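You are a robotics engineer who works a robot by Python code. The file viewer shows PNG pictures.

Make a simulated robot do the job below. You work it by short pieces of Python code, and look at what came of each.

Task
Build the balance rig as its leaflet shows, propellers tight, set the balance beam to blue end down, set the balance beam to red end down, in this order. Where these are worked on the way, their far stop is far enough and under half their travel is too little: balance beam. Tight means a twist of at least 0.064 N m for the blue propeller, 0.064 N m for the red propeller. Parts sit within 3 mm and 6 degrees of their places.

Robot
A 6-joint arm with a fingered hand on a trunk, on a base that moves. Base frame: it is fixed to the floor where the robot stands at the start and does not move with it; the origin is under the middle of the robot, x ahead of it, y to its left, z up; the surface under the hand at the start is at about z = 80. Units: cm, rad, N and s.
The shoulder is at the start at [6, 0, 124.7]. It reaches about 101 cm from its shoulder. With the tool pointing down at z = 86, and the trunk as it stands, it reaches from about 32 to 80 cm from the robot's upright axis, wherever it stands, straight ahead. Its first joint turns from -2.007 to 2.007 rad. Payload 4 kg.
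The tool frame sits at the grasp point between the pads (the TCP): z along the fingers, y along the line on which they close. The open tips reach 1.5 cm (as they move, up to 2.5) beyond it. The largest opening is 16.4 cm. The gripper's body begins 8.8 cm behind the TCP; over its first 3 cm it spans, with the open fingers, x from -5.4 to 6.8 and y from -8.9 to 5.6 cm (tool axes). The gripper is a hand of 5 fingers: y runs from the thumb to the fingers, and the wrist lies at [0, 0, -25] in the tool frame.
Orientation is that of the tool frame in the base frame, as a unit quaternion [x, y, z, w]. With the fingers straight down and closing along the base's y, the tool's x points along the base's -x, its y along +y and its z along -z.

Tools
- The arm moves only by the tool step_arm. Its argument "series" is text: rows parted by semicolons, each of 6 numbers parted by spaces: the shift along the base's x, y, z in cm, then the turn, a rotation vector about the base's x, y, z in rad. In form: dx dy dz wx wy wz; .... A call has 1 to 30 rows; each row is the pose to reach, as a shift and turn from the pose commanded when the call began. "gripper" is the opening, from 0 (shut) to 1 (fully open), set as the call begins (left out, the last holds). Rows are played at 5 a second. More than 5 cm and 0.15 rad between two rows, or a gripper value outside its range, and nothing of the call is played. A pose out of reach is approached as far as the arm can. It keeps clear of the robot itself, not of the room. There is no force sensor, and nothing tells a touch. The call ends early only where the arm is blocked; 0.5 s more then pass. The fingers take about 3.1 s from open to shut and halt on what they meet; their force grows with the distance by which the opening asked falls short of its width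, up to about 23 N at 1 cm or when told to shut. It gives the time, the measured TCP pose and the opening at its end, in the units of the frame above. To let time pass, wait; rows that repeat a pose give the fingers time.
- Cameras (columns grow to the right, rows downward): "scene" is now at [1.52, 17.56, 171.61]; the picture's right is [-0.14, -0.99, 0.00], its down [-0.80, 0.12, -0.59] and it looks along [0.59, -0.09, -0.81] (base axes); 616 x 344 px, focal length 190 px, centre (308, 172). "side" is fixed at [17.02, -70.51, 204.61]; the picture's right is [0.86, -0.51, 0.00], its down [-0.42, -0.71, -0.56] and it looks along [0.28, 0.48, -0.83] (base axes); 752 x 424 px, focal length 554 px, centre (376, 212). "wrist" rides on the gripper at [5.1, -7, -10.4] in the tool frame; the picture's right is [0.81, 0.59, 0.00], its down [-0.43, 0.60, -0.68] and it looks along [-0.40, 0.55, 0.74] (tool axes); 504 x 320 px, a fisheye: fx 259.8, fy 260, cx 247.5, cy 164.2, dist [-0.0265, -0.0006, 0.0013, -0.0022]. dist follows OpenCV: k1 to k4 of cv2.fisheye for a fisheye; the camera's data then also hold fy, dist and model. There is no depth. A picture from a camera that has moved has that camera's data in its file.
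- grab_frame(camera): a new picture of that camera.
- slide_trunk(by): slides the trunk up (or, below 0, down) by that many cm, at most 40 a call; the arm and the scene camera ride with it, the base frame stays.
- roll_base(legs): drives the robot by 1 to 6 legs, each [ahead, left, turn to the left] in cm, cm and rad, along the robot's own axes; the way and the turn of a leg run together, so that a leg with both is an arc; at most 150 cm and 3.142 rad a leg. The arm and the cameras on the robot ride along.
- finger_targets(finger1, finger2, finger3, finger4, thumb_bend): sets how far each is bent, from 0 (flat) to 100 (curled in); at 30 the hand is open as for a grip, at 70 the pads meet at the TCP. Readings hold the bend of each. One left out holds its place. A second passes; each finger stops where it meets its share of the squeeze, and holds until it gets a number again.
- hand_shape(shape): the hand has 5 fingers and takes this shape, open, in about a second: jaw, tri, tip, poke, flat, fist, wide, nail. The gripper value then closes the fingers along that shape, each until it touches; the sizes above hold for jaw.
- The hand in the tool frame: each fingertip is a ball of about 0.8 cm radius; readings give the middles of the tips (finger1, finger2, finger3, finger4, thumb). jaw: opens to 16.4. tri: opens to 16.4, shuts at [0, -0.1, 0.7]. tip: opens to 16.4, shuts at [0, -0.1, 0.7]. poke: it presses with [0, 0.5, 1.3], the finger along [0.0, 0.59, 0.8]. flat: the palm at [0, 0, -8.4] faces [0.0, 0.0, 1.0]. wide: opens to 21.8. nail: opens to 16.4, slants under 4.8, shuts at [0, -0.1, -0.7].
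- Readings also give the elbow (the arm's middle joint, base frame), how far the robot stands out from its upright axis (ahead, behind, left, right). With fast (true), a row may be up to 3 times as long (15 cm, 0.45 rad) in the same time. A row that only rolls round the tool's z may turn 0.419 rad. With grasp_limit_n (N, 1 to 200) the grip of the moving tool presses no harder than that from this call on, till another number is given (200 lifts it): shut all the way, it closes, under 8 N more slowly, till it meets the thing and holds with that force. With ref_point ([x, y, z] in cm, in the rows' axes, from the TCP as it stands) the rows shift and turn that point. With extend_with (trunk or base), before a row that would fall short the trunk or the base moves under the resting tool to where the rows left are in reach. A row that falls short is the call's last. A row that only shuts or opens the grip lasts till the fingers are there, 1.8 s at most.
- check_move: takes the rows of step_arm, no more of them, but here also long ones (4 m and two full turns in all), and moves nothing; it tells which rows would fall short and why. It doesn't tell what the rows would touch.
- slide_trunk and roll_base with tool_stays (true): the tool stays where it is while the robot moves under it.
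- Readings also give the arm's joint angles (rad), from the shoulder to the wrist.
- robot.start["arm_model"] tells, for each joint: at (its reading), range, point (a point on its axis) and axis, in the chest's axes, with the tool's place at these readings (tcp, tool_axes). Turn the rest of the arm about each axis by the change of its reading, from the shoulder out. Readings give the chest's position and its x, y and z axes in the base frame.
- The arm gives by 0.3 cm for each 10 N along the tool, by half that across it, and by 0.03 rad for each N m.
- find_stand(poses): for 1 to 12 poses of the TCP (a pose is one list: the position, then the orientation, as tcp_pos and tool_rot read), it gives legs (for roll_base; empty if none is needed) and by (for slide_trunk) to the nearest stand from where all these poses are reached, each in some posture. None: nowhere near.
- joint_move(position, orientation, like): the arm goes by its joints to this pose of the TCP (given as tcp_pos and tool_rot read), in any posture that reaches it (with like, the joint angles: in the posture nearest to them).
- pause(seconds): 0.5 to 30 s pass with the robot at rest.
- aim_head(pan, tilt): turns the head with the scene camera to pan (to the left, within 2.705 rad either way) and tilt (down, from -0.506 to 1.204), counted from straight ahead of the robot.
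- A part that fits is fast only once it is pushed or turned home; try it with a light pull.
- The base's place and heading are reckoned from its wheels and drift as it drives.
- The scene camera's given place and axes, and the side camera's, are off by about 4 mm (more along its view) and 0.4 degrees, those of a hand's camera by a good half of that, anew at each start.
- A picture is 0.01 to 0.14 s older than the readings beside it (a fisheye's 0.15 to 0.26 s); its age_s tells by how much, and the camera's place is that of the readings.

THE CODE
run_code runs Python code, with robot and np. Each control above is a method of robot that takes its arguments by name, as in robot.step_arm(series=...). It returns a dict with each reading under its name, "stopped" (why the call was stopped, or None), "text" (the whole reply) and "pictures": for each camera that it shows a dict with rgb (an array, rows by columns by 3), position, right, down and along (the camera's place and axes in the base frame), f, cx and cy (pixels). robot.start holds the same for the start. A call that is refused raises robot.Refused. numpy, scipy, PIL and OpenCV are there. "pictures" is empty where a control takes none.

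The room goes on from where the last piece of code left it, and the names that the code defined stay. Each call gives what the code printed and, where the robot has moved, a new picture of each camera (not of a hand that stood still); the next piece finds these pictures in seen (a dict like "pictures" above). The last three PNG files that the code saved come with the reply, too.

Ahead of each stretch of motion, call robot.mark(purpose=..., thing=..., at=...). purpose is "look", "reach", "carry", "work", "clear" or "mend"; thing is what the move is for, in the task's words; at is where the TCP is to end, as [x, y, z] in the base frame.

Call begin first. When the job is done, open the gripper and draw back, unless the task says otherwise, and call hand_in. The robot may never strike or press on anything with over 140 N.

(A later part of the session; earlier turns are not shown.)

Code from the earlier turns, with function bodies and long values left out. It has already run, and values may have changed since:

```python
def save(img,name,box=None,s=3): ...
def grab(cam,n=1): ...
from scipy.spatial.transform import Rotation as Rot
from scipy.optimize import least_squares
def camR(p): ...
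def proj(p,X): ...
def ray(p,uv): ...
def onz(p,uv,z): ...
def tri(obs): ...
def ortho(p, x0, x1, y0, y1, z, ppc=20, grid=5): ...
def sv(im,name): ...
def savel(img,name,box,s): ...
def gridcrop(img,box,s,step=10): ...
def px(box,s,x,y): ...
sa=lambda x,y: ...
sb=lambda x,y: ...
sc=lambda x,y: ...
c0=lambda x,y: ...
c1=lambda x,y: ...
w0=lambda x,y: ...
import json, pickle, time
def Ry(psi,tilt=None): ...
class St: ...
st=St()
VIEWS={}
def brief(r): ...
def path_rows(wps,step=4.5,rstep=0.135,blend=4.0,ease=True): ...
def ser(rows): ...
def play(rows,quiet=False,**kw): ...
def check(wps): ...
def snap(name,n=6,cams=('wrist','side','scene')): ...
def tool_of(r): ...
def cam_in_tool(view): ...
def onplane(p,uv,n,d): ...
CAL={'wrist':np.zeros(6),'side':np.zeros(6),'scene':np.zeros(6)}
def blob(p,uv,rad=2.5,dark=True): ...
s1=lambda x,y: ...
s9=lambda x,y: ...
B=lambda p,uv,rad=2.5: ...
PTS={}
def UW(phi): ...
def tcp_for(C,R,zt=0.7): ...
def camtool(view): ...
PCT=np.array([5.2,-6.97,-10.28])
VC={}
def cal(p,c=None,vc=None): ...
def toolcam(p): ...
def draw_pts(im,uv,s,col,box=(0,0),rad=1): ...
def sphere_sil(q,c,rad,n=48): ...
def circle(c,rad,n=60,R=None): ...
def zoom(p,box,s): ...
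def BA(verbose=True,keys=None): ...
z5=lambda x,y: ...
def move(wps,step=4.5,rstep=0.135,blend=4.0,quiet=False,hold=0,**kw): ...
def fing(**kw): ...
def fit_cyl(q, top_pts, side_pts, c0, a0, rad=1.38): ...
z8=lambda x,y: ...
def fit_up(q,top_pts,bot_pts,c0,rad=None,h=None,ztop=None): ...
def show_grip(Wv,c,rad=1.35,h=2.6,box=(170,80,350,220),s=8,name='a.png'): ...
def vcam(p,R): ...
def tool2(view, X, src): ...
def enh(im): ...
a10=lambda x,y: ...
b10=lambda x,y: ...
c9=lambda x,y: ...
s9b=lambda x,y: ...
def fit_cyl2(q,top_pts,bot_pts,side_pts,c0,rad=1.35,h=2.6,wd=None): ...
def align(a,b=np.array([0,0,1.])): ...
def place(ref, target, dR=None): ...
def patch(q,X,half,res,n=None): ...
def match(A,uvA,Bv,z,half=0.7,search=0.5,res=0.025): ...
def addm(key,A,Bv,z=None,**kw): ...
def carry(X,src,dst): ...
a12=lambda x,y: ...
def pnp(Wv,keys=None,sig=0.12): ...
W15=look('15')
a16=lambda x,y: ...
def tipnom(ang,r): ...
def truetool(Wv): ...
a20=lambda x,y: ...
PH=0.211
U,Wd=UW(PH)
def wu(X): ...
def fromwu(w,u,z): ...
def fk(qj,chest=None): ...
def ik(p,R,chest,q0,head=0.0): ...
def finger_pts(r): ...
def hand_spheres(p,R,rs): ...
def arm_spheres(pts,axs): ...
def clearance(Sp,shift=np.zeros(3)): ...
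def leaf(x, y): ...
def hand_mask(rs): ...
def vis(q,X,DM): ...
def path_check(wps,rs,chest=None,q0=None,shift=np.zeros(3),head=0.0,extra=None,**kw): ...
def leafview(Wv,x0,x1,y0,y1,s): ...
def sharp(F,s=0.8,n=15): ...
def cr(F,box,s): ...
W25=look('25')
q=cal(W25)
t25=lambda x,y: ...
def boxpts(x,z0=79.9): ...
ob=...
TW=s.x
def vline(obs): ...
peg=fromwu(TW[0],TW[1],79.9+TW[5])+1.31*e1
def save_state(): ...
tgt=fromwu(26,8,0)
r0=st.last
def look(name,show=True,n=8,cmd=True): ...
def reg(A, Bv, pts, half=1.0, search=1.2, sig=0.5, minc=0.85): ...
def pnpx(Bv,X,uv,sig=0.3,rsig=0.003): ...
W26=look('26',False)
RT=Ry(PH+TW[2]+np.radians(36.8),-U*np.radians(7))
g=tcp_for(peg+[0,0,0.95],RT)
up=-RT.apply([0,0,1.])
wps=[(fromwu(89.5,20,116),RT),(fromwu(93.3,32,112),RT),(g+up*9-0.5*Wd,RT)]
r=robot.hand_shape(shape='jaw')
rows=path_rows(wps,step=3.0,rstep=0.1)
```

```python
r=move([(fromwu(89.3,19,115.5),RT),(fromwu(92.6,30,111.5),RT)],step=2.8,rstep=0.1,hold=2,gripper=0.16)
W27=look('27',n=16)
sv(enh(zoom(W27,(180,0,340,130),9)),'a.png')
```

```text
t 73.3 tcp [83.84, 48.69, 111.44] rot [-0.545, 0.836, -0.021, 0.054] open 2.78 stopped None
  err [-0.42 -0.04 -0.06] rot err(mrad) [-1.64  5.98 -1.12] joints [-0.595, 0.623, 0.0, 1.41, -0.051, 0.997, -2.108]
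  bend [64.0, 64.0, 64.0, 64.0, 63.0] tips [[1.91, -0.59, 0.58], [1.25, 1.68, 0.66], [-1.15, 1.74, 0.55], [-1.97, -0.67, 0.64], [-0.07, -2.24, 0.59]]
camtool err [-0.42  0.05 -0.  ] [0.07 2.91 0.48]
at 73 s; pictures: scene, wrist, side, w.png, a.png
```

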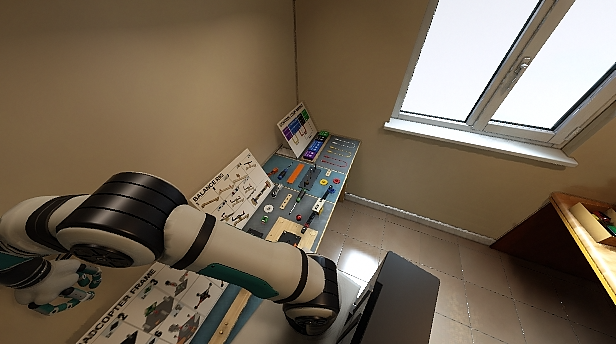

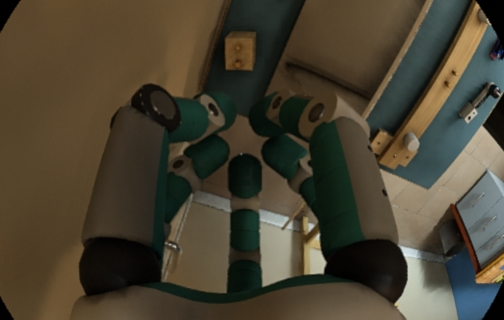

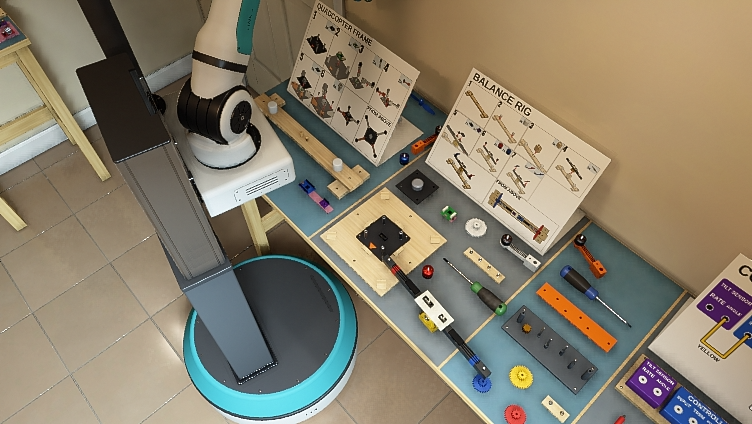

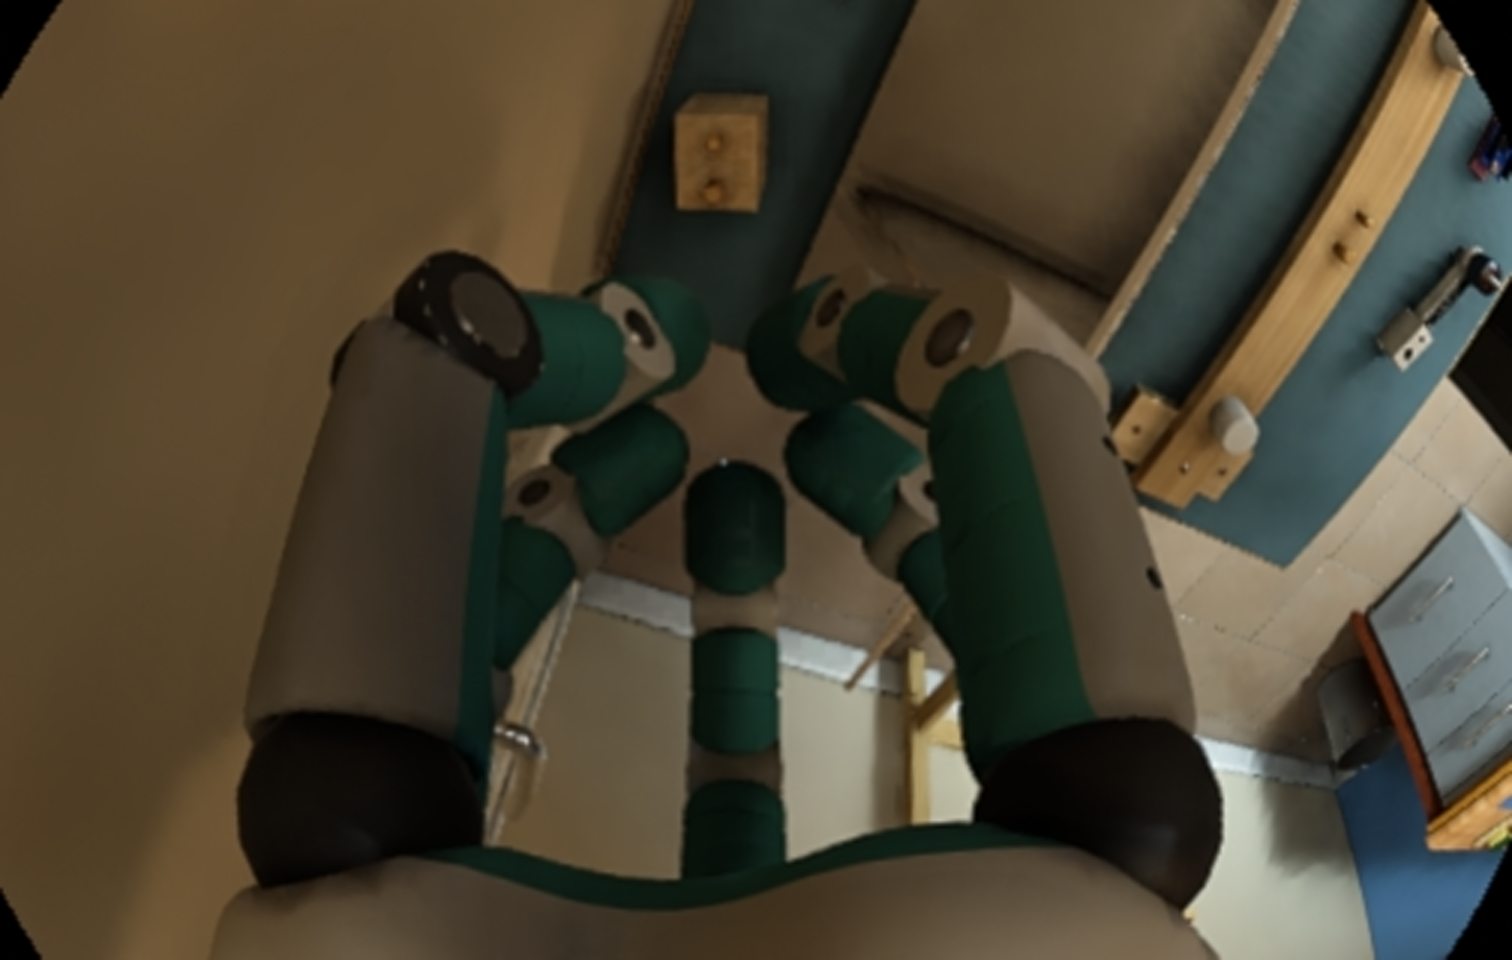

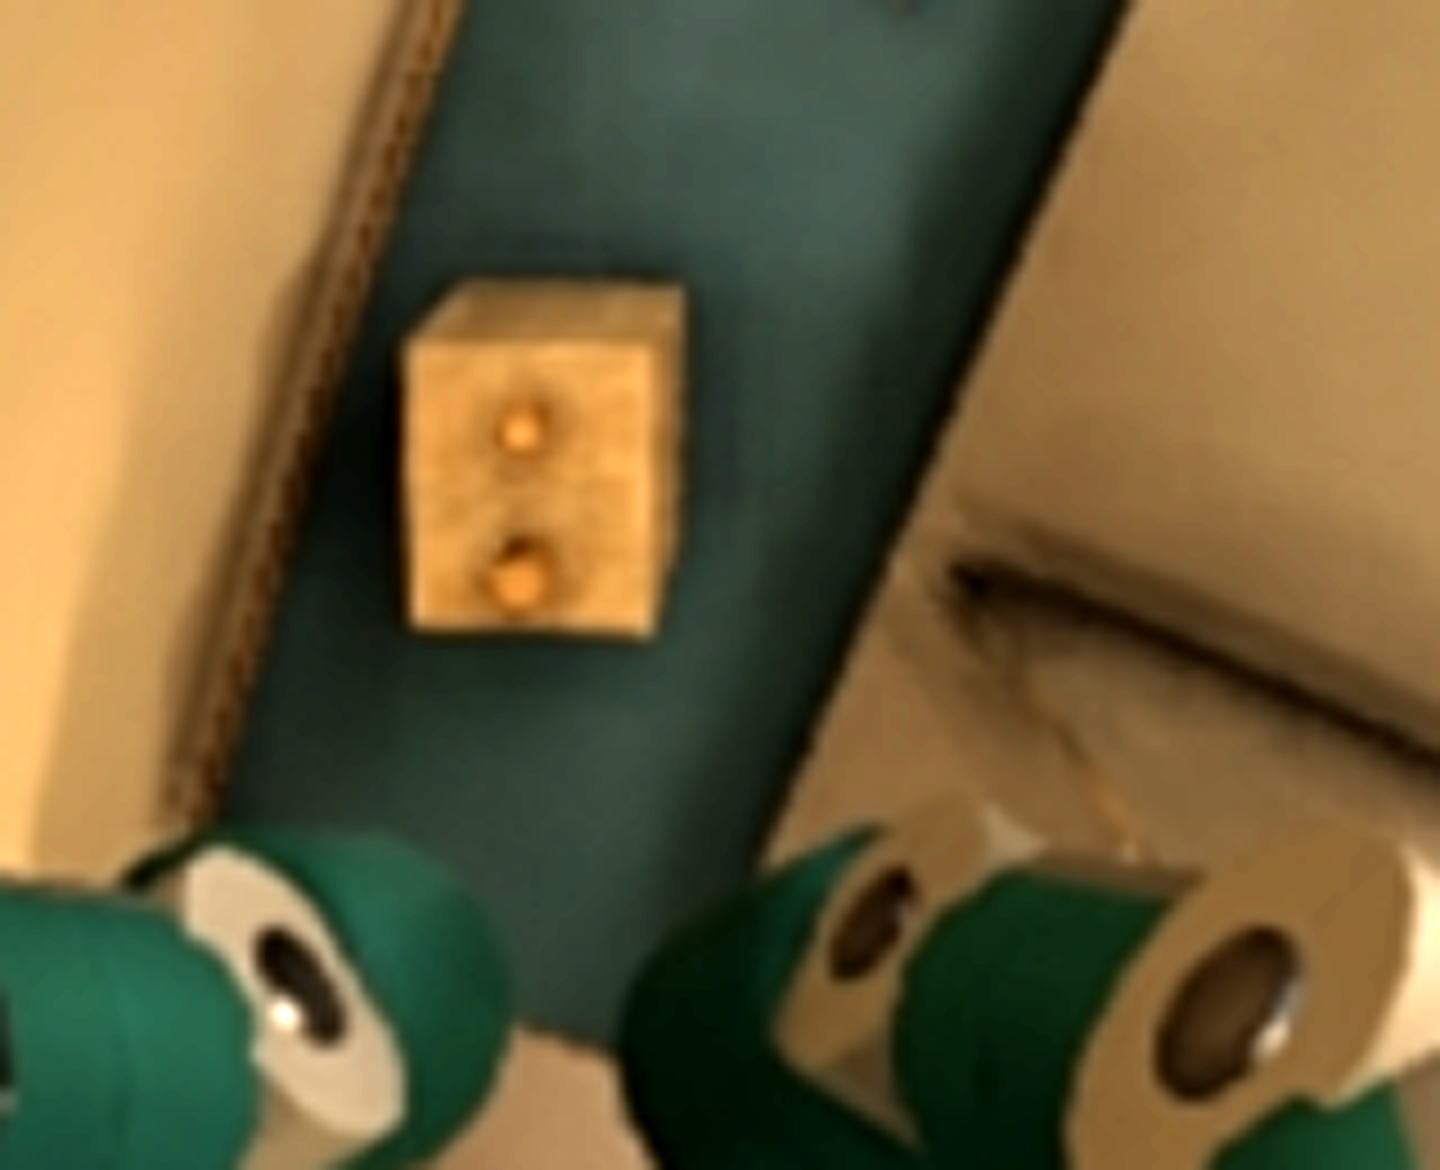

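```python
fLb=onz(cal(W15),w0(766,421),81.3)
pnpx(W27,[PTS['fLm'],fLb,PTS['foot screw L front'],PTS['pegML'],PTS['pegMR'],fromwu(40.45,46.85,79.85)],[blob(W27,w0(1185,468),2),blob(W27,w0(1136,430),2),blob(W27,w0(1222,472),2),w0(1348,255),w0(1367,221),w0(1286,568)],sig=0.2,rsig=0.002)
t27=lambda x,y:px((180,0),9,x,y)
ob27={(-1,1,1):(404,342),(-1,-1,1):(655,344),(1,-1,1):(655,638),(1,1,1):(412,630),(-1,1,0):(470,282),(-1,-1,0):(686,286)}
q27=cal(W27)
s=least_squares(lambda x:np.concatenate([proj(q,boxpts(x)[k])[0]-t25(*uv) for k,uv in ob.items()]+[proj(q27,boxpts(x)[k])[0]-t27(*uv) for k,uv in ob27.items()]),TW); TW=s.x; print(TW,np.abs(s.fun).max())
zt=79.9+TW[5]
for hh in (1.0,1.25): print('pegs',wu(onz(q27,t27(520,582),zt+hh)),wu(onz(q27,t27(521,430),zt+hh)))
print('mat edge',[wu(onz(q27,t27(*p),79.85)).round(2) for p in [(462,0),(350,340),(225,800)]])
print('rim edge',[wu(onz(q27,t27(*p),79.85)).round(2) for p in [(435,0),(325,340),(195,800)]])
print('shade',[wu(onz(q27,t27(*p),79.85)).round(2) for p in [(405,0),(280,340),(160,780)]])
print('leaflet top',[wu(onz(q27,w0(*p),106.55)).round(2) for p in [(1298,5),(1190,205),(1100,355)]], wu(q27['position']))
```

```text
reg 6 res [0.2 0.1 0.2 0.3 0.2 1.2] true-cmd [-0.04 -0.02  0.15] [0.35 4.6  1.05]
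[95.69 33.71  0.31  5.02  4.02  5.63] 0.5992418878229273
pegs [95.32 34.96 86.53] [96.09 32.47 86.53]
pegs [95.31 34.87 86.78] [96.08 32.39 86.78]
mat edge [array([100.06,  26.83,  79.85]), array([100.09,  33.77,  79.85]), array([99.93, 43.97, 79.85])]
rim edge [array([100.52,  26.97,  79.85]), array([100.54,  33.92,  79.85]), array([100.54,  44.18,  79.85])]
shade [array([101.04,  27.12,  79.85]), array([101.37,  34.17,  79.85]), array([101.36,  43.98,  79.85])]
leaflet top [array([ 84.77,  17.69, 106.55]), array([ 84.81,  23.29, 106.55]), array([ 84.76,  27.63, 106.55])] [ 93.81  21.69 122.44]
at 73 s; pictures: none, as the robot has not moved
```

```python
e1=Rot.from_rotvec([0,0,TW[2]]).apply(U); ctr=fromwu(TW[0],TW[1],79.9+TW[5])
RT=Ry(PH+TW[2]+np.radians(36),-U*np.radians(7)); up=-RT.apply([0,0,1.])
OFF=np.array([-0.04,-0.02,0.12])
gT=tcp_for(ctr+0.38*e1-0.08*Wd+[0,0,0.95],RT)-OFF
wps=[(gT+up*14-0.0*Wd,RT),(gT+up*4,RT)]
path_check(wps,[2.55]*5,step=3)
r=move(wps,step=3,hold=2,gripper=0.215)
W28=look('28',n=12)
def draw_box(im,Wv,B_,box,s,col=(0,255,255)):
    for k1 in B_:
        for k2 in B_:
            if k1<k2 and sum(a_!=b_ for a_,b_ in zip(k1,k2))==1:
                draw_pts(im,proj(cal(Wv),np.linspace(B_[k1],B_[k2],14)),s,col,box)
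box=(170,30,330,190); im=enh(zoom(W28,box,8)); draw_box(im,W28,boxpts(TW),box,8); sv(im,'a.png')
```

```text
9 rows; ik ok True hand {'wall': 0.3, 'table': 9.2, 'quad': 1.7, 'rig': 31.0} arm {'wall': 2.6, 'table': 30.9, 'quad': 6.0, 'rig': 36.0} 
  q end [-0.64  1.05  0.    1.22 -0.07  0.76 -2.04] qmin [-0.64  0.67  0.    1.22 -0.07  0.76 -2.1 ] qmax [-0.6   1.05  0.    1.38 -0.06  0.98 -2.04]
t 76.2 tcp [85.27, 53.09, 91.14] rot [-0.545, 0.836, -0.021, 0.054] open 3.62 stopped None
  err [-0.45 -0.13  0.12] rot err(mrad) [-2.06  5.89  2.51] joints [-0.639, 1.03, 0.0, 1.248, -0.07, 0.754, -2.042]
  bend [61.0, 61.0, 61.0, 62.0, 61.0] tips [[2.49, -0.82, 0.67], [1.52, 2.16, 0.54], [-1.43, 2.11, 0.59], [-2.43, -0.73, 0.62], [0.06, -2.52, 0.63]]
camtool err [-0.32 -0.01  0.15] [-3.75  4.18  4.12]
at 76 s; pictures: scene, wrist, side, w.png, a.png
```

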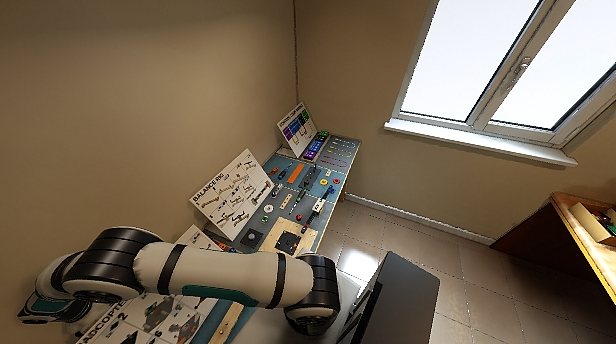

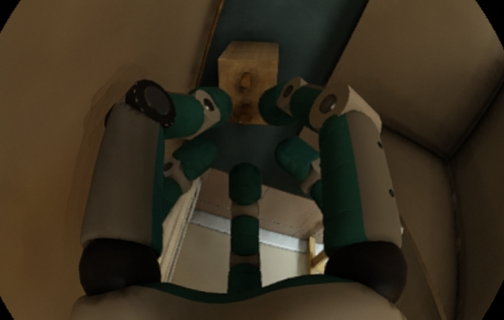

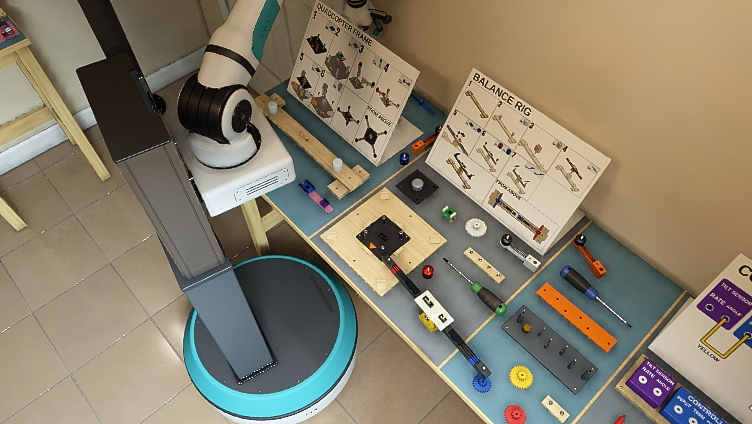

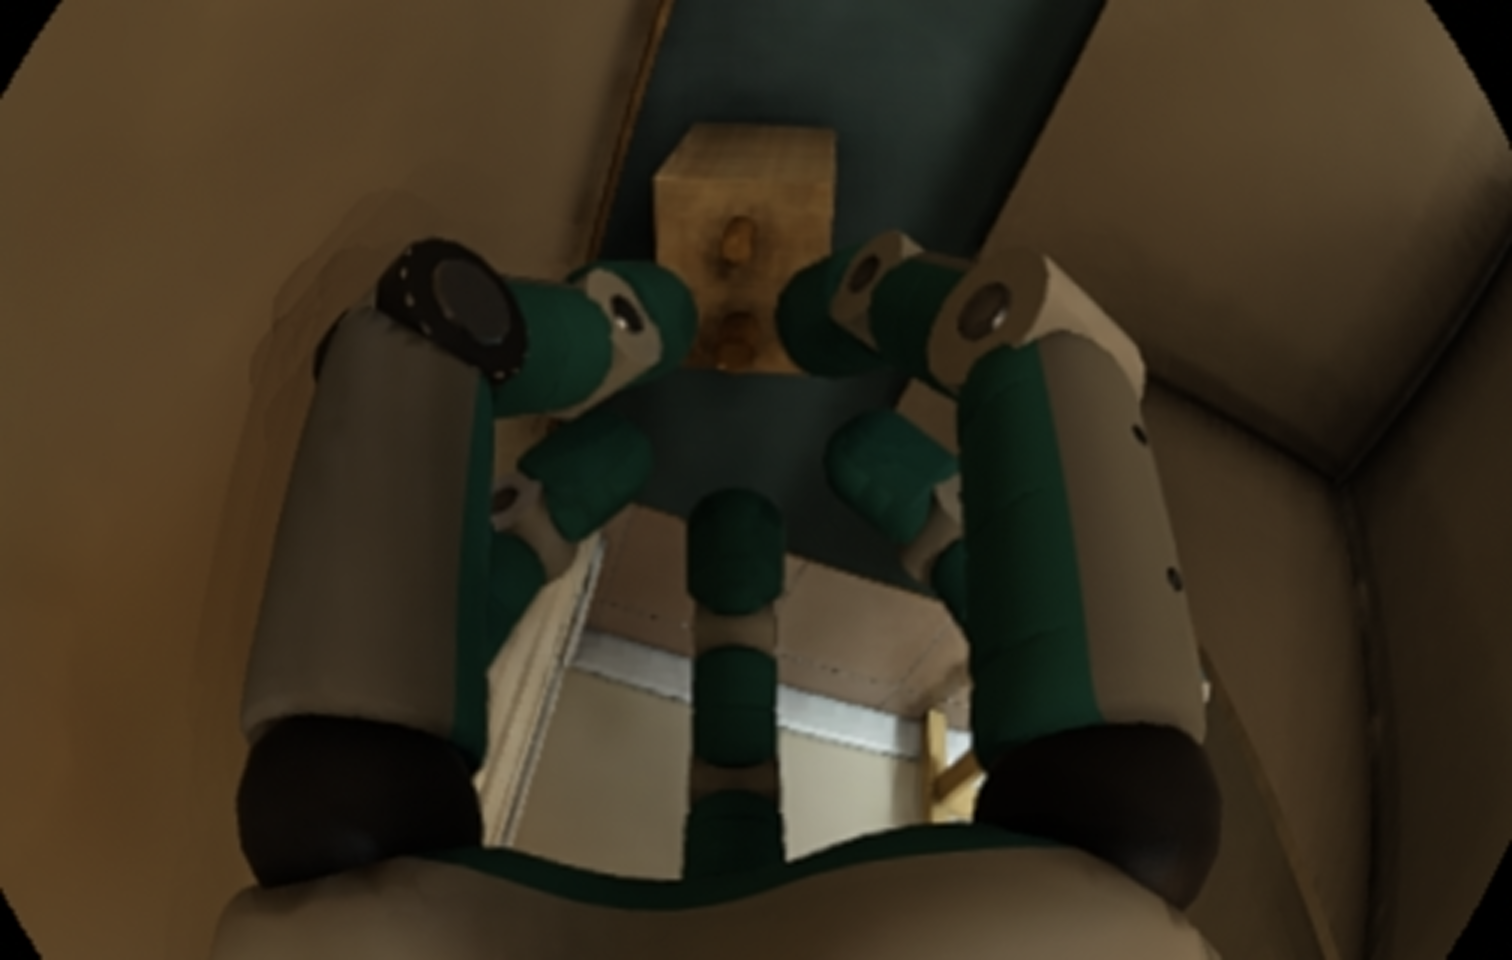

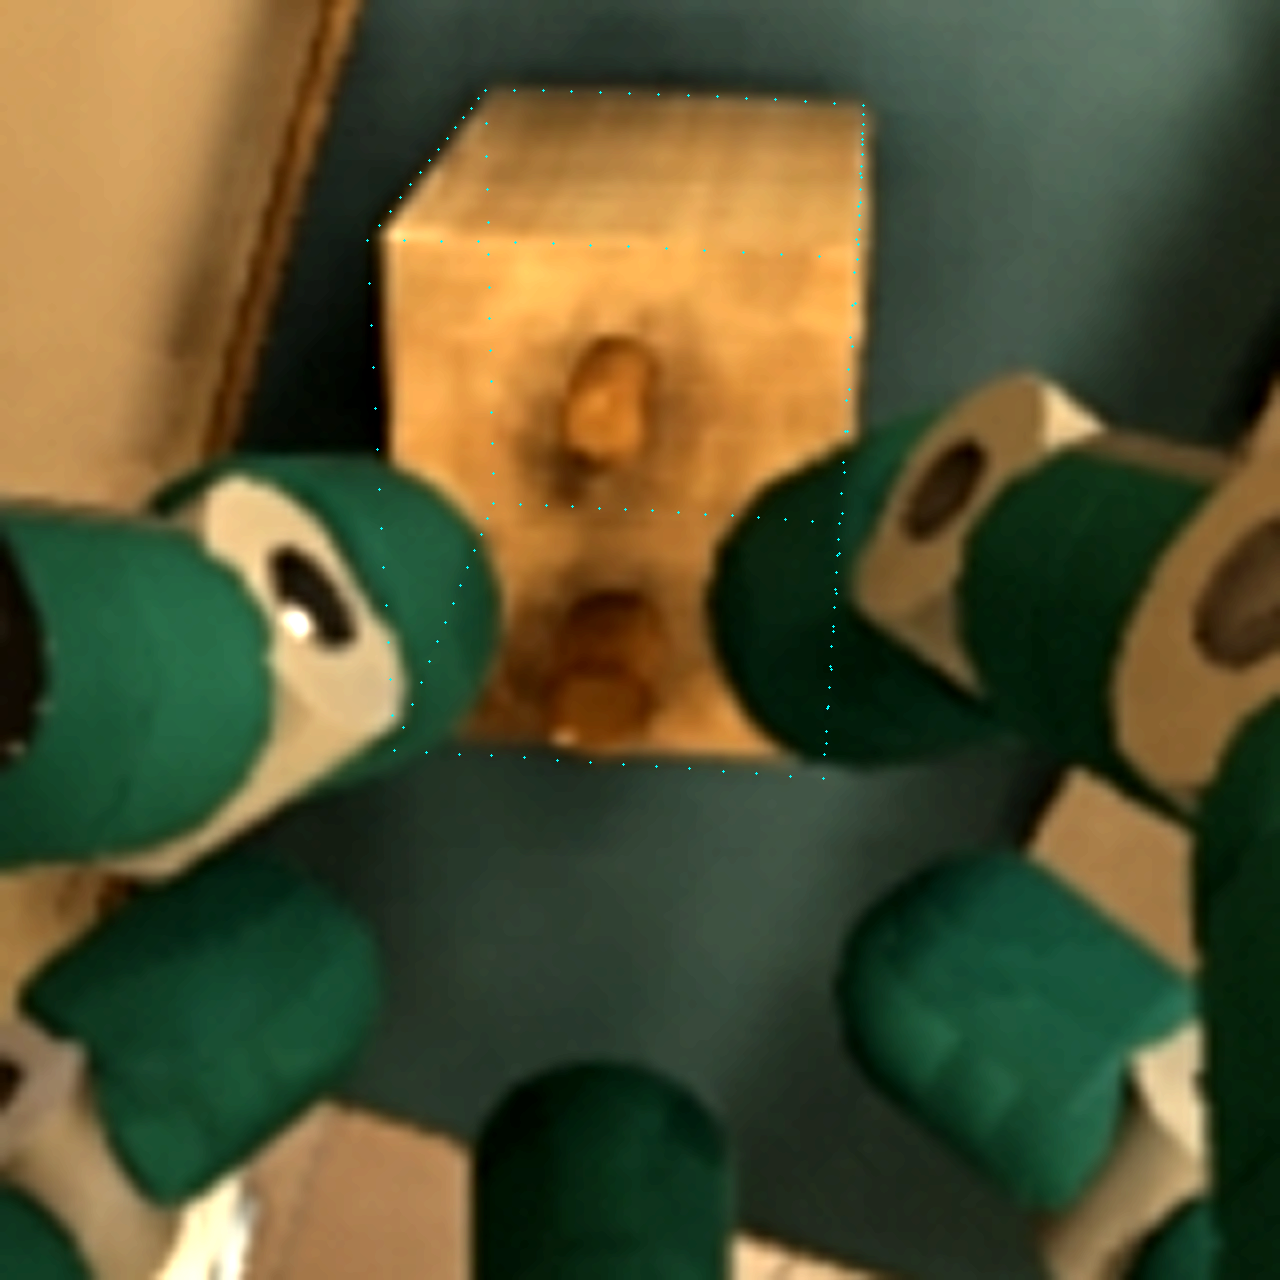

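```python
r=move([(gT-0.05*U,RT)],step=1.2,hold=1)
if r['tcp_pos'][2]-st.p[2]<0.6:
    r=play([(st.p,st.R)],gripper=0.0,grasp_limit_n=14)
W29=look('29',n=12)
box=(170,50,330,210); im=enh(zoom(W29,box,8)); draw_box(im,W29,boxpts(TW),box,8); sv(im,'a.png')
```

```text
t 77.5 tcp [85.86, 53.29, 87.23] rot [-0.545, 0.836, -0.021, 0.054] open 3.63 stopped None
  err [-0.35  0.02  0.18] rot err(mrad) [-2.06  5.89  2.51] joints [-0.637, 1.121, 0.0, 1.189, -0.072, 0.723, -2.042]
  bend [62.0, 61.0, 61.0, 62.0, 61.0] tips [[2.43, -0.74, 0.61], [1.52, 2.16, 0.54], [-1.43, 2.11, 0.59], [-2.43, -0.73, 0.62], [0.06, -2.52, 0.63]]
t 78.6 tcp [85.85, 53.19, 87.28] rot [-0.545, 0.836, -0.021, 0.054] open 1.68 stopped None
  err [-0.36 -0.08  0.23] rot err(mrad) [-2.06  5.89  2.51] joints [-0.637, 1.121, 0.0, 1.189, -0.073, 0.724, -2.042]
  bend [66.0, 63.0, 63.0, 66.0, 67.0] tips [[1.58, -0.47, 0.68], [1.37, 1.87, 0.73], [-1.46, 1.87, 0.64], [-1.39, -0.53, 0.66], [-0.02, -1.42, 0.71]]
camtool err [-0.39  0.1   0.14] [-3.46  5.22  4.36]
at 79 s; pictures: scene, wrist, side, w.png, a.png
```

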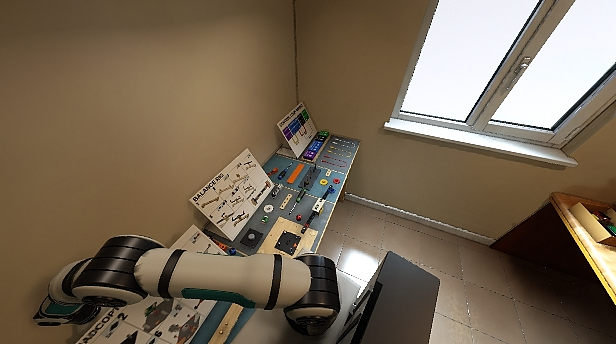

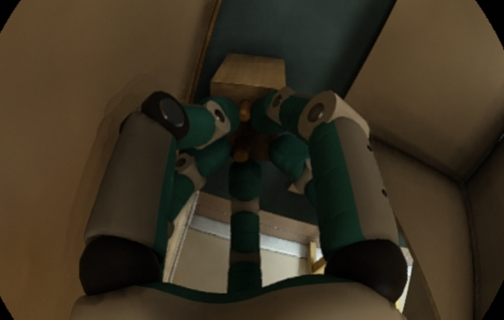

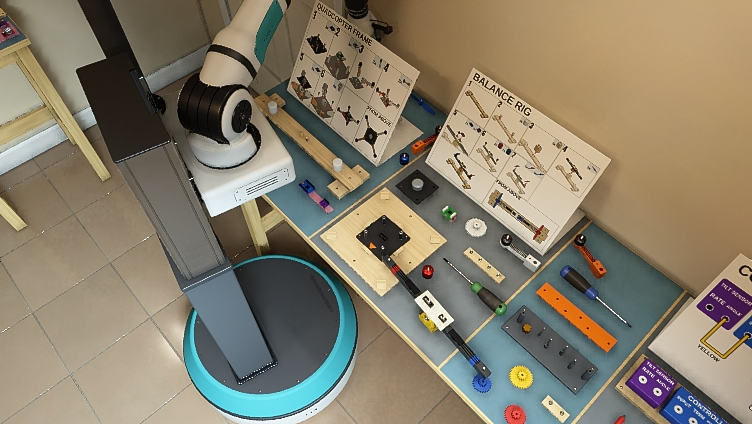

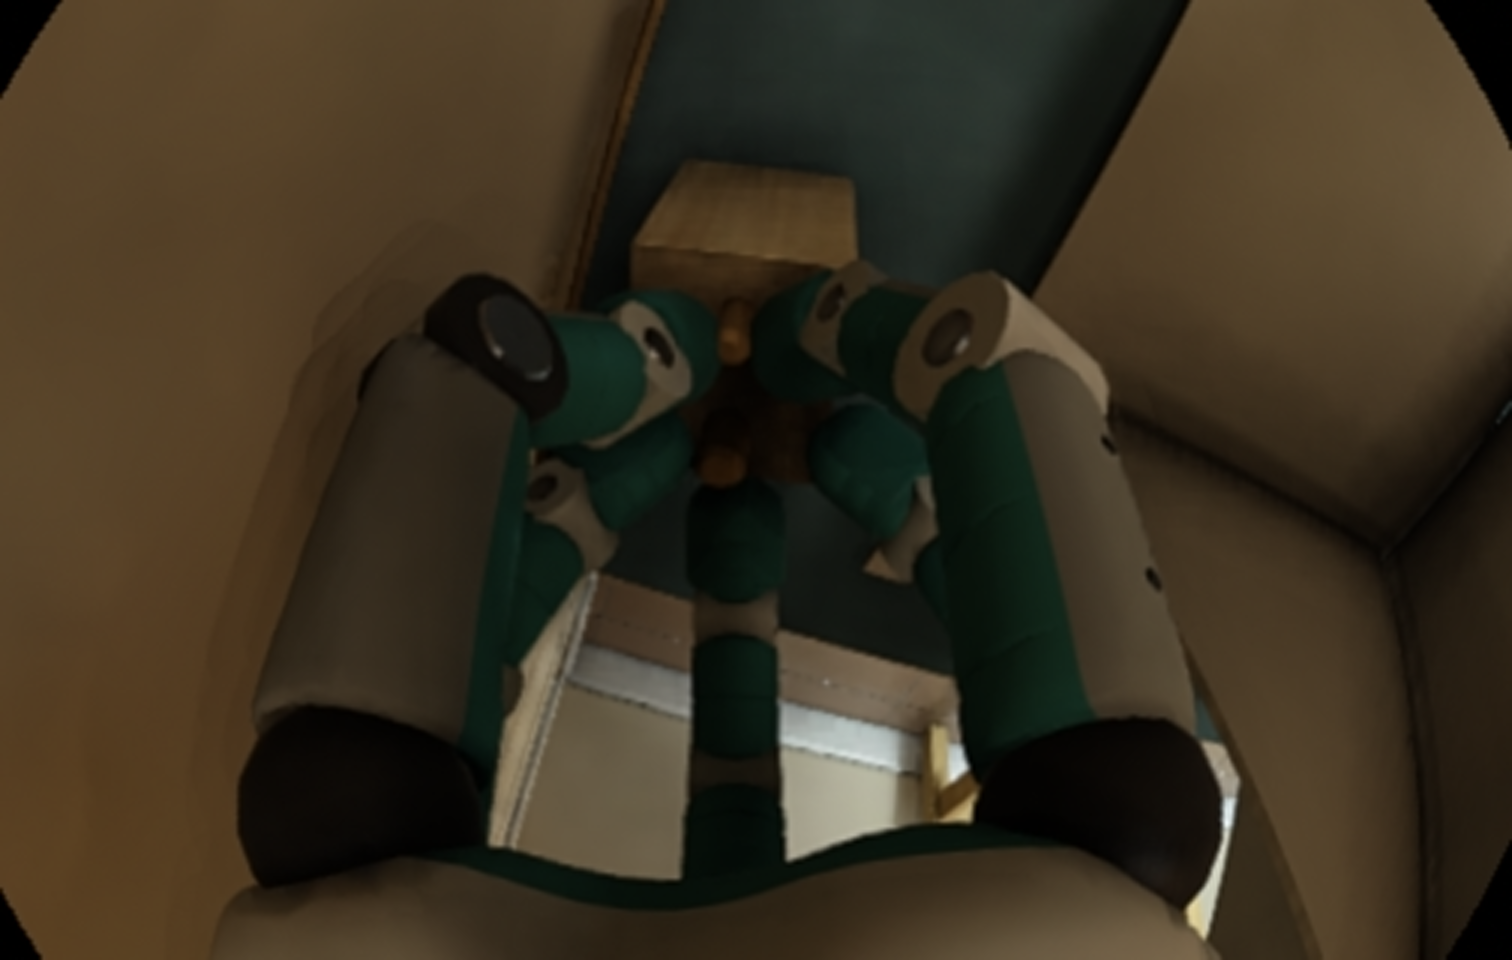

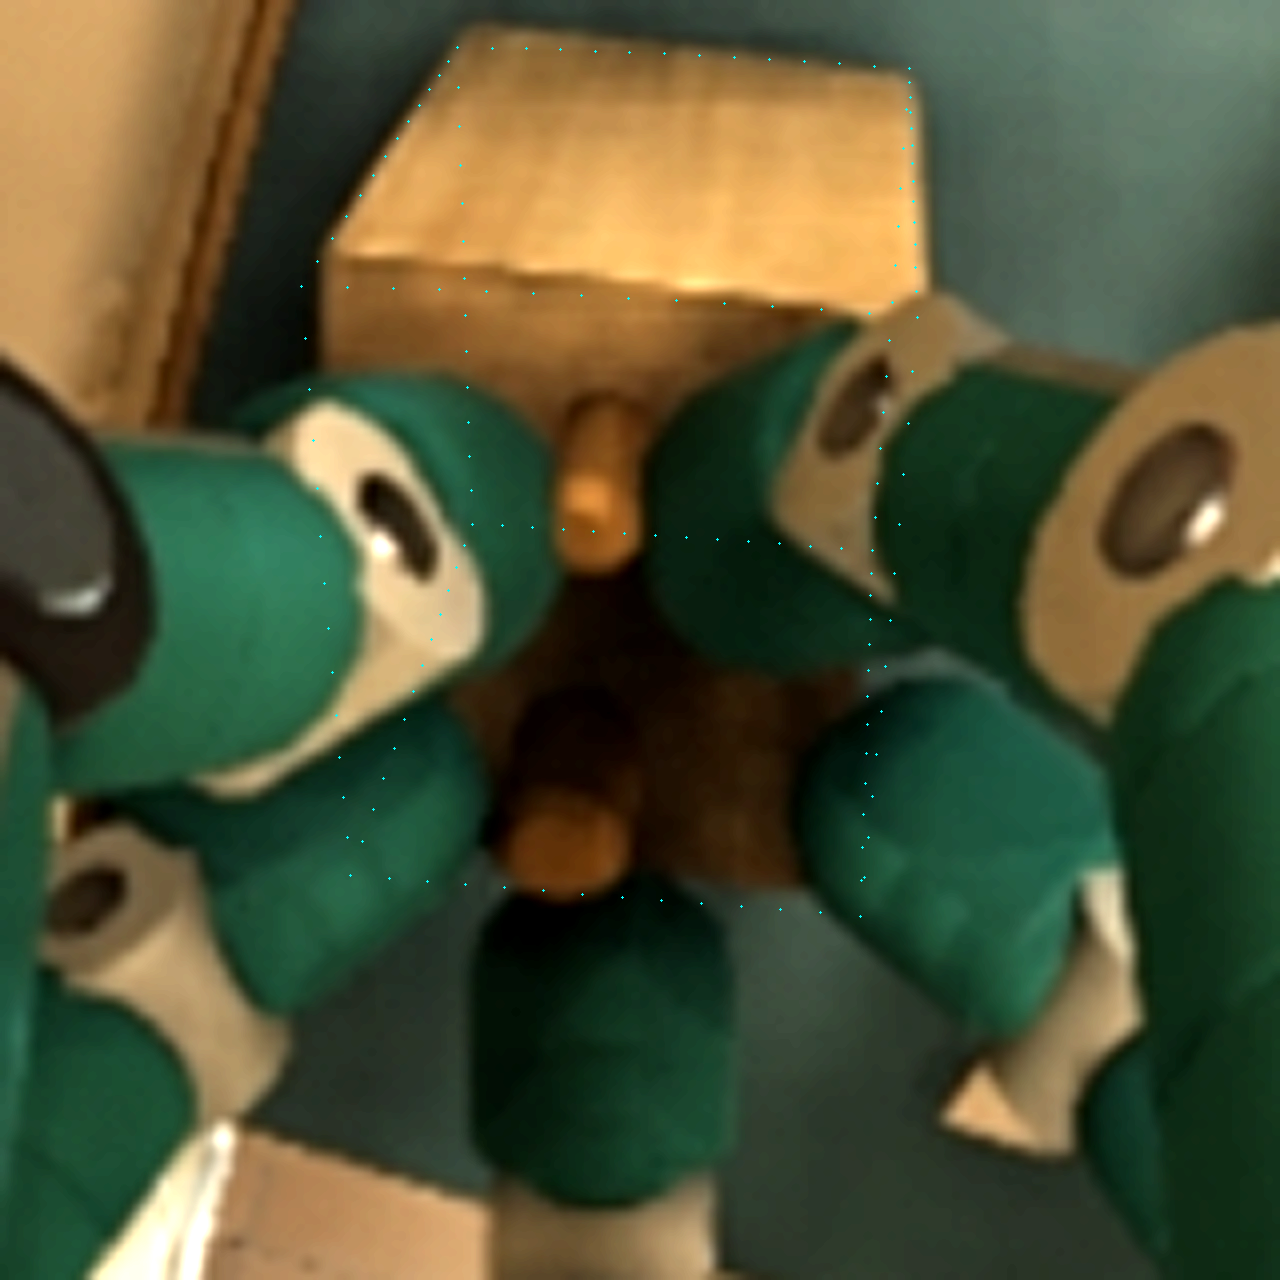

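```python
robot.mark(purpose="carry",thing="tower",at=[54.6,33.7,89.8])
r=move([(st.p+up*1.5-0.2*Wd,RT)],step=0.5,hold=2)
W30=look('30',n=12)
B_={k:carry(X,W29,W30)[0] for k,X in boxpts(TW).items()}
box=(170,30,330,210); im=enh(zoom(W30,box,7)); draw_box(im,W30,B_,box,7); sv(im,'a.png')
```

```text
t 80.5 tcp [85.43, 53.13, 88.69] rot [-0.545, 0.836, -0.021, 0.054] open 0.01 stopped None
  err [-0.4  -0.06  0.15] rot err(mrad) [-2.06  5.89  2.51] joints [-0.639, 1.082, 0.0, 1.222, -0.07, 0.728, -2.042]
  bend [66.0, 66.0, 67.0, 64.0, 70.0] tips [[0.74, -0.23, 1.14], [0.61, 1.0, 1.0], [-0.62, 0.84, 0.97], [-1.01, -0.28, 1.17], [-0.05, -0.81, 0.75]]
camtool err [-0.34  0.02  0.13] [-3.12  4.32  4.77]
at 81 s; pictures: scene, wrist, side, w.png, a.png
```

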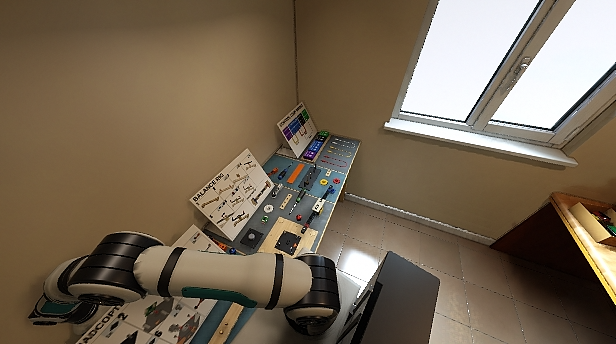

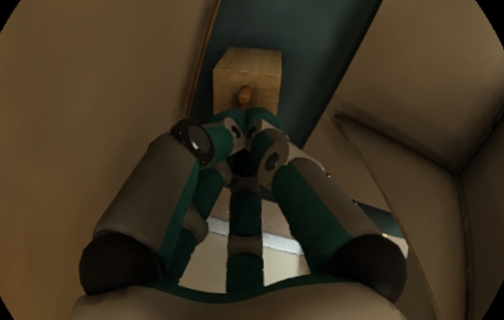

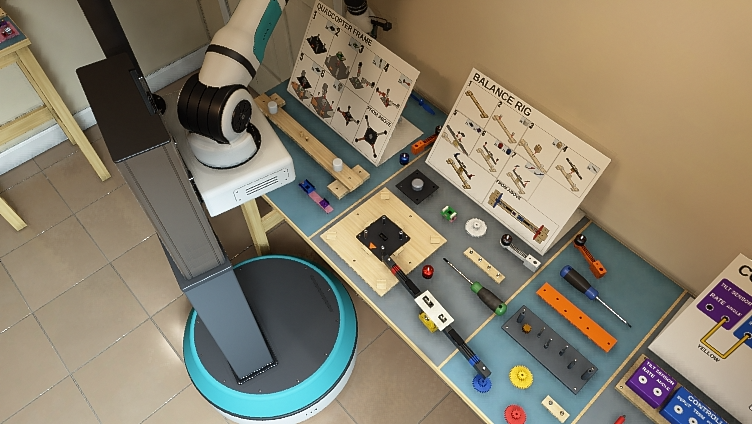

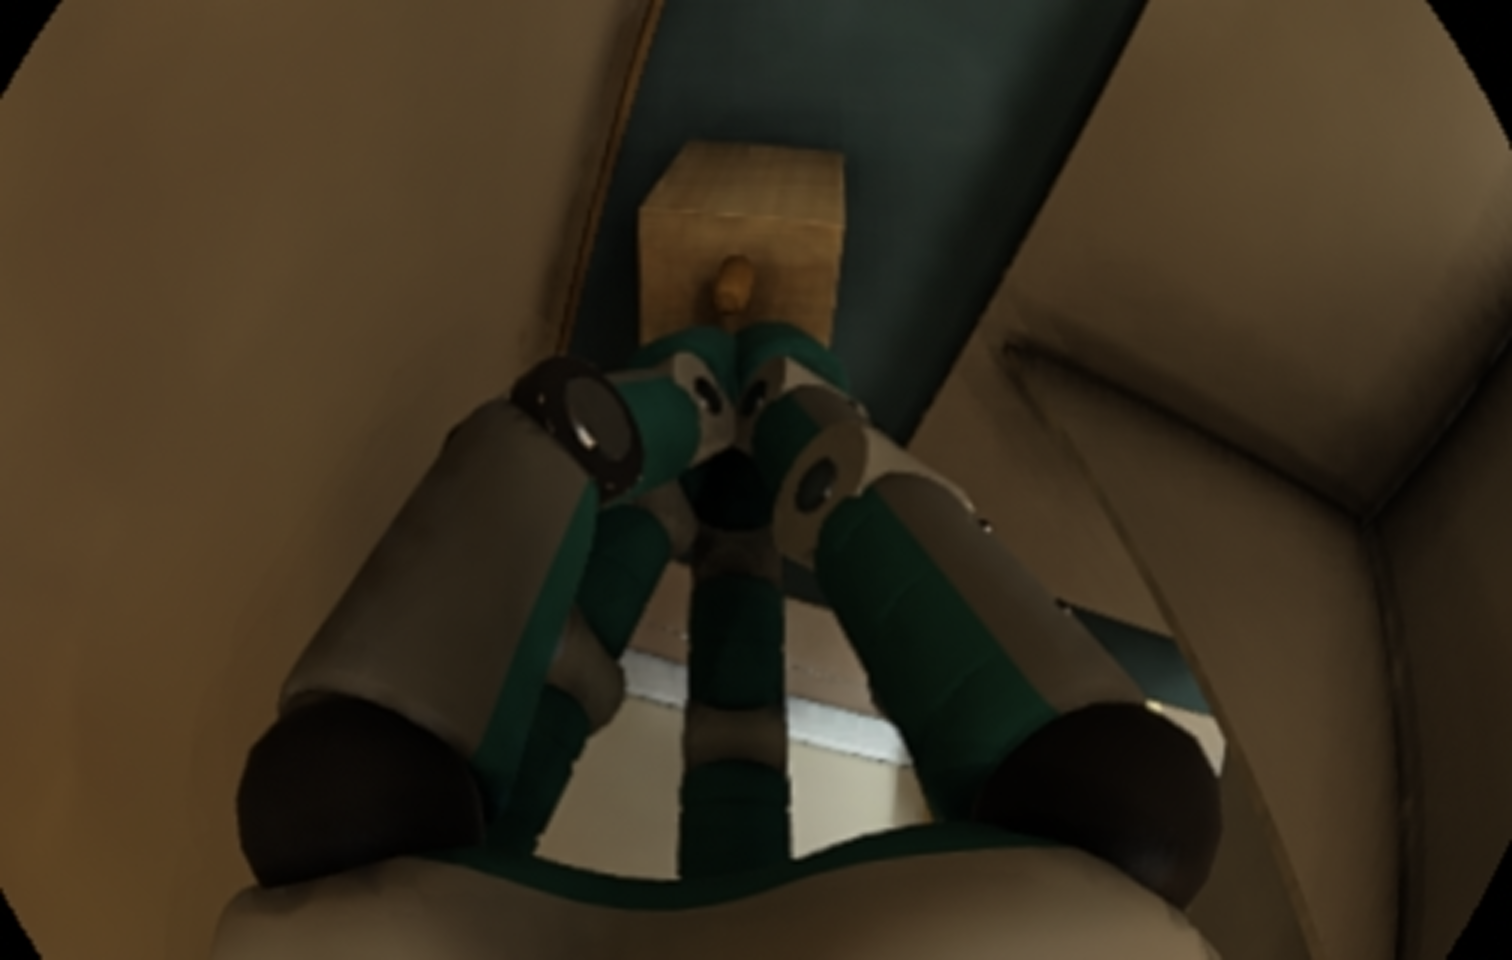

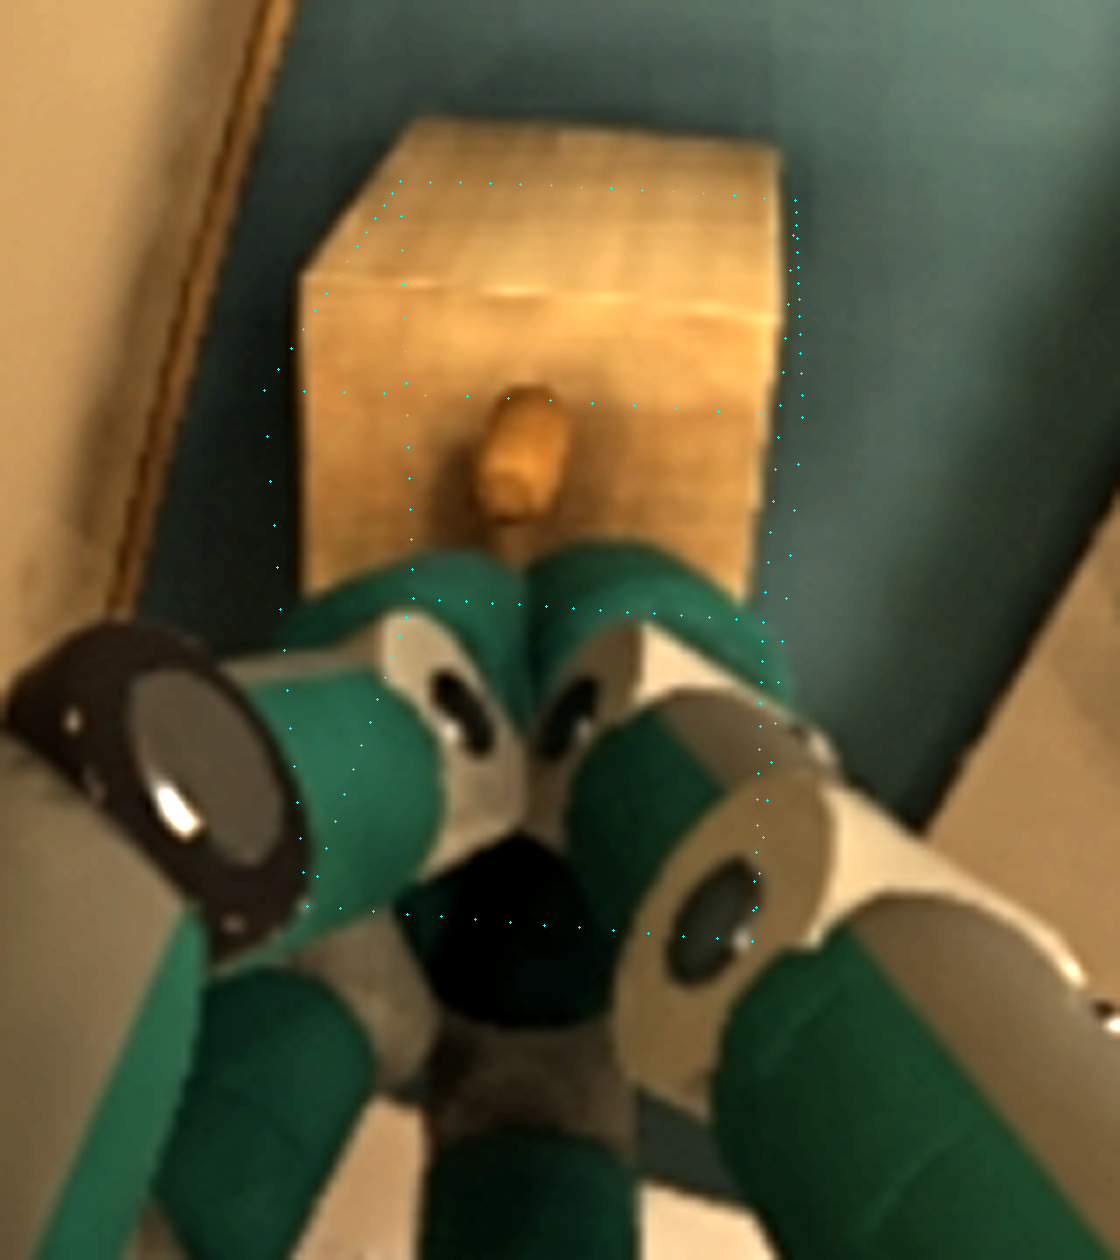

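```python
t30=lambda x,y:px((170,30),7,x,y)
W30['position']=W30['position']+np.array([-0.04,-0.02,0.12])
ob30={(-1,1,1):(300,272),(-1,-1,1):(786,322),(-1,1,0):(418,118),(-1,-1,0):(782,150)}
q30=cal(W30)
f=lambda x:np.r_[np.concatenate([proj(q30,boxpts([*x[:3],5.0,4.0,5.6])[k])[0]-t30(*uv) for k,uv in ob30.items()]),proj(q30,boxpts([*x[:3],5.0,4.0,5.6])[(1,-1,1)])[0,0]*0]
s=least_squares(f,TW[:3]); print(s.x,np.abs(s.fun).max()); TW=np.r_[s.x,5.0,4.0,5.6]
print('rib foot',[wu(onz(q27,w0(*p),80.2)).round(1) for p in [(860,192),(1110,292)]],[wu(onz(q30,w0(*p),80.2)).round(1) for p in [(1008,347),(1365,520)]])
ur=wu(onz(q30,w0(1008,347),80.2))[1]
print('rib edge',[wu(onplane(q30,w0(*p),U,ur)).round(1) for p in [(1008,347),(1100,500),(1230,745),(1310,940)]])
e1=Rot.from_rotvec([0,0,TW[2]]).apply(U); e2=Rot.from_rotvec([0,0,TW[2]]).apply(Wd); ctr=fromwu(TW[0],TW[1],79.9)
ch=np.array(st.last['chest position'])
for d,tilt,dz in [(3.4,0,0),(3.4,0,8),(3.4,0,14),(3.6,2,0),(3.6,2,10),(3.0,-3,10)]:
    RG=Ry(PH+TW[2]+np.radians(18),U*np.radians(tilt)); g=tcp_for(ctr-d*e2+[0,0,2.0],RG)
    qj,ok,pts,axs=ik(g,RG,ch+[0,0,dz],st.last['joint angles']); rs=[4,4,4.4,d+3.45,4.4]
    print(d,tilt,dz,ok,qj,clearance(hand_spheres(g,RG,rs)),clearance(arm_spheres(pts,axs)))
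print(wu(RG.apply([np.cos(np.radians(198)),np.sin(np.radians(198)),0])),wu(e2))
```

```text
[95.58 33.55  0.26] 0.7838349441819759
rib foot [array([87.9, 34.1, 80.2]), array([71.5, 33.4, 80.2])] [array([88. , 33.9, 80.2]), array([70.6, 33.5, 80.2])]
rib edge [array([88. , 33.9, 80.2]), array([86.5, 33.9, 86.2]), array([84.7, 33.9, 92.4]), array([83.4, 33.9, 96.5])]
3.4 0 0 True [-0.61  1.21  0.    1.14  0.    0.79 -1.74] {'wall': 0.1, 'table': 1.1, 'quad': 3.5, 'rig': 29.3} {'wall': 2.3, 'table': 22.7, 'quad': 1.0, 'rig': 33.4}
3.4 0 8 True [-0.61  1.41  0.    0.99  0.    0.75 -1.74] {'wall': 0.1, 'table': 1.1, 'quad': 3.5, 'rig': 29.3} {'wall': 2.3, 'table': 22.7, 'quad': 1.2, 'rig': 33.4}
3.4 0 14 True [-0.61  1.58  0.    0.81  0.    0.75 -1.74] {'wall': 0.1, 'table': 1.1, 'quad': 3.5, 'rig': 29.3} {'wall': 2.3, 'table': 22.7, 'quad': 1.1, 'rig': 33.4}
3.6 2 0 True [-0.61  1.23  0.    1.11  0.02  0.84 -1.76] {'wall': 0.1, 'table': 0.9, 'quad': 4.0, 'rig': 29.3} {'wall': 1.7, 'table': 22.7, 'quad': 1.5, 'rig': 33.3}
3.6 2 10 True [-0.61  1.48  0.    0.89  0.02  0.8  -1.76] {'wall': 0.1, 'table': 0.9, 'quad': 4.0, 'rig': 29.3} {'wall': 1.7, 'table': 22.7, 'quad': 1.6, 'rig': 33.3}
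3.0 -3 10 True [-0.62  1.44  0.    0.99 -0.03  0.67 -1.71] {'wall': -0.0, 'table': 0.9, 'quad': 2.8, 'rig': 29.4} {'wall': 3.2, 'table': 22.7, 'quad': 0.5, 'rig': 33.6}
[0.97 0.26 0.05] [0.97 0.26 0.  ]
at 81 s; pictures: none, as the robot has not moved
```

```python
outs=[]
for n,box in (('0',(250,40,430,240)),('2',(370,130,550,330))):
    rr=VIEWS[n]['r']; Sv=VIEWS[n]['side']; pts,axs,Rt=fk(rr['joint angles']); pts=pts+np.array(rr['chest position'])
    im=zoom(Sv,box,4); t_,R_=tool_of(rr)
    for s_ in arm_spheres(pts,np.array(axs))[:-1:1][[0,1,2,3,5,7,9,12,15]]: draw_pts(im,sphere_sil(cal(Sv),s_[:3],s_[3],60),4,(255,0,0),box)
    for s_ in hand_spheres(t_,R_,[9]*5)[-5:]: draw_pts(im,sphere_sil(cal(Sv),s_[:3],s_[3],40),4,(255,255,0),box)
    outs.append(im)
sv(np.hstack(outs),'a.png')
```

```text
at 81 s; pictures: a.png
```

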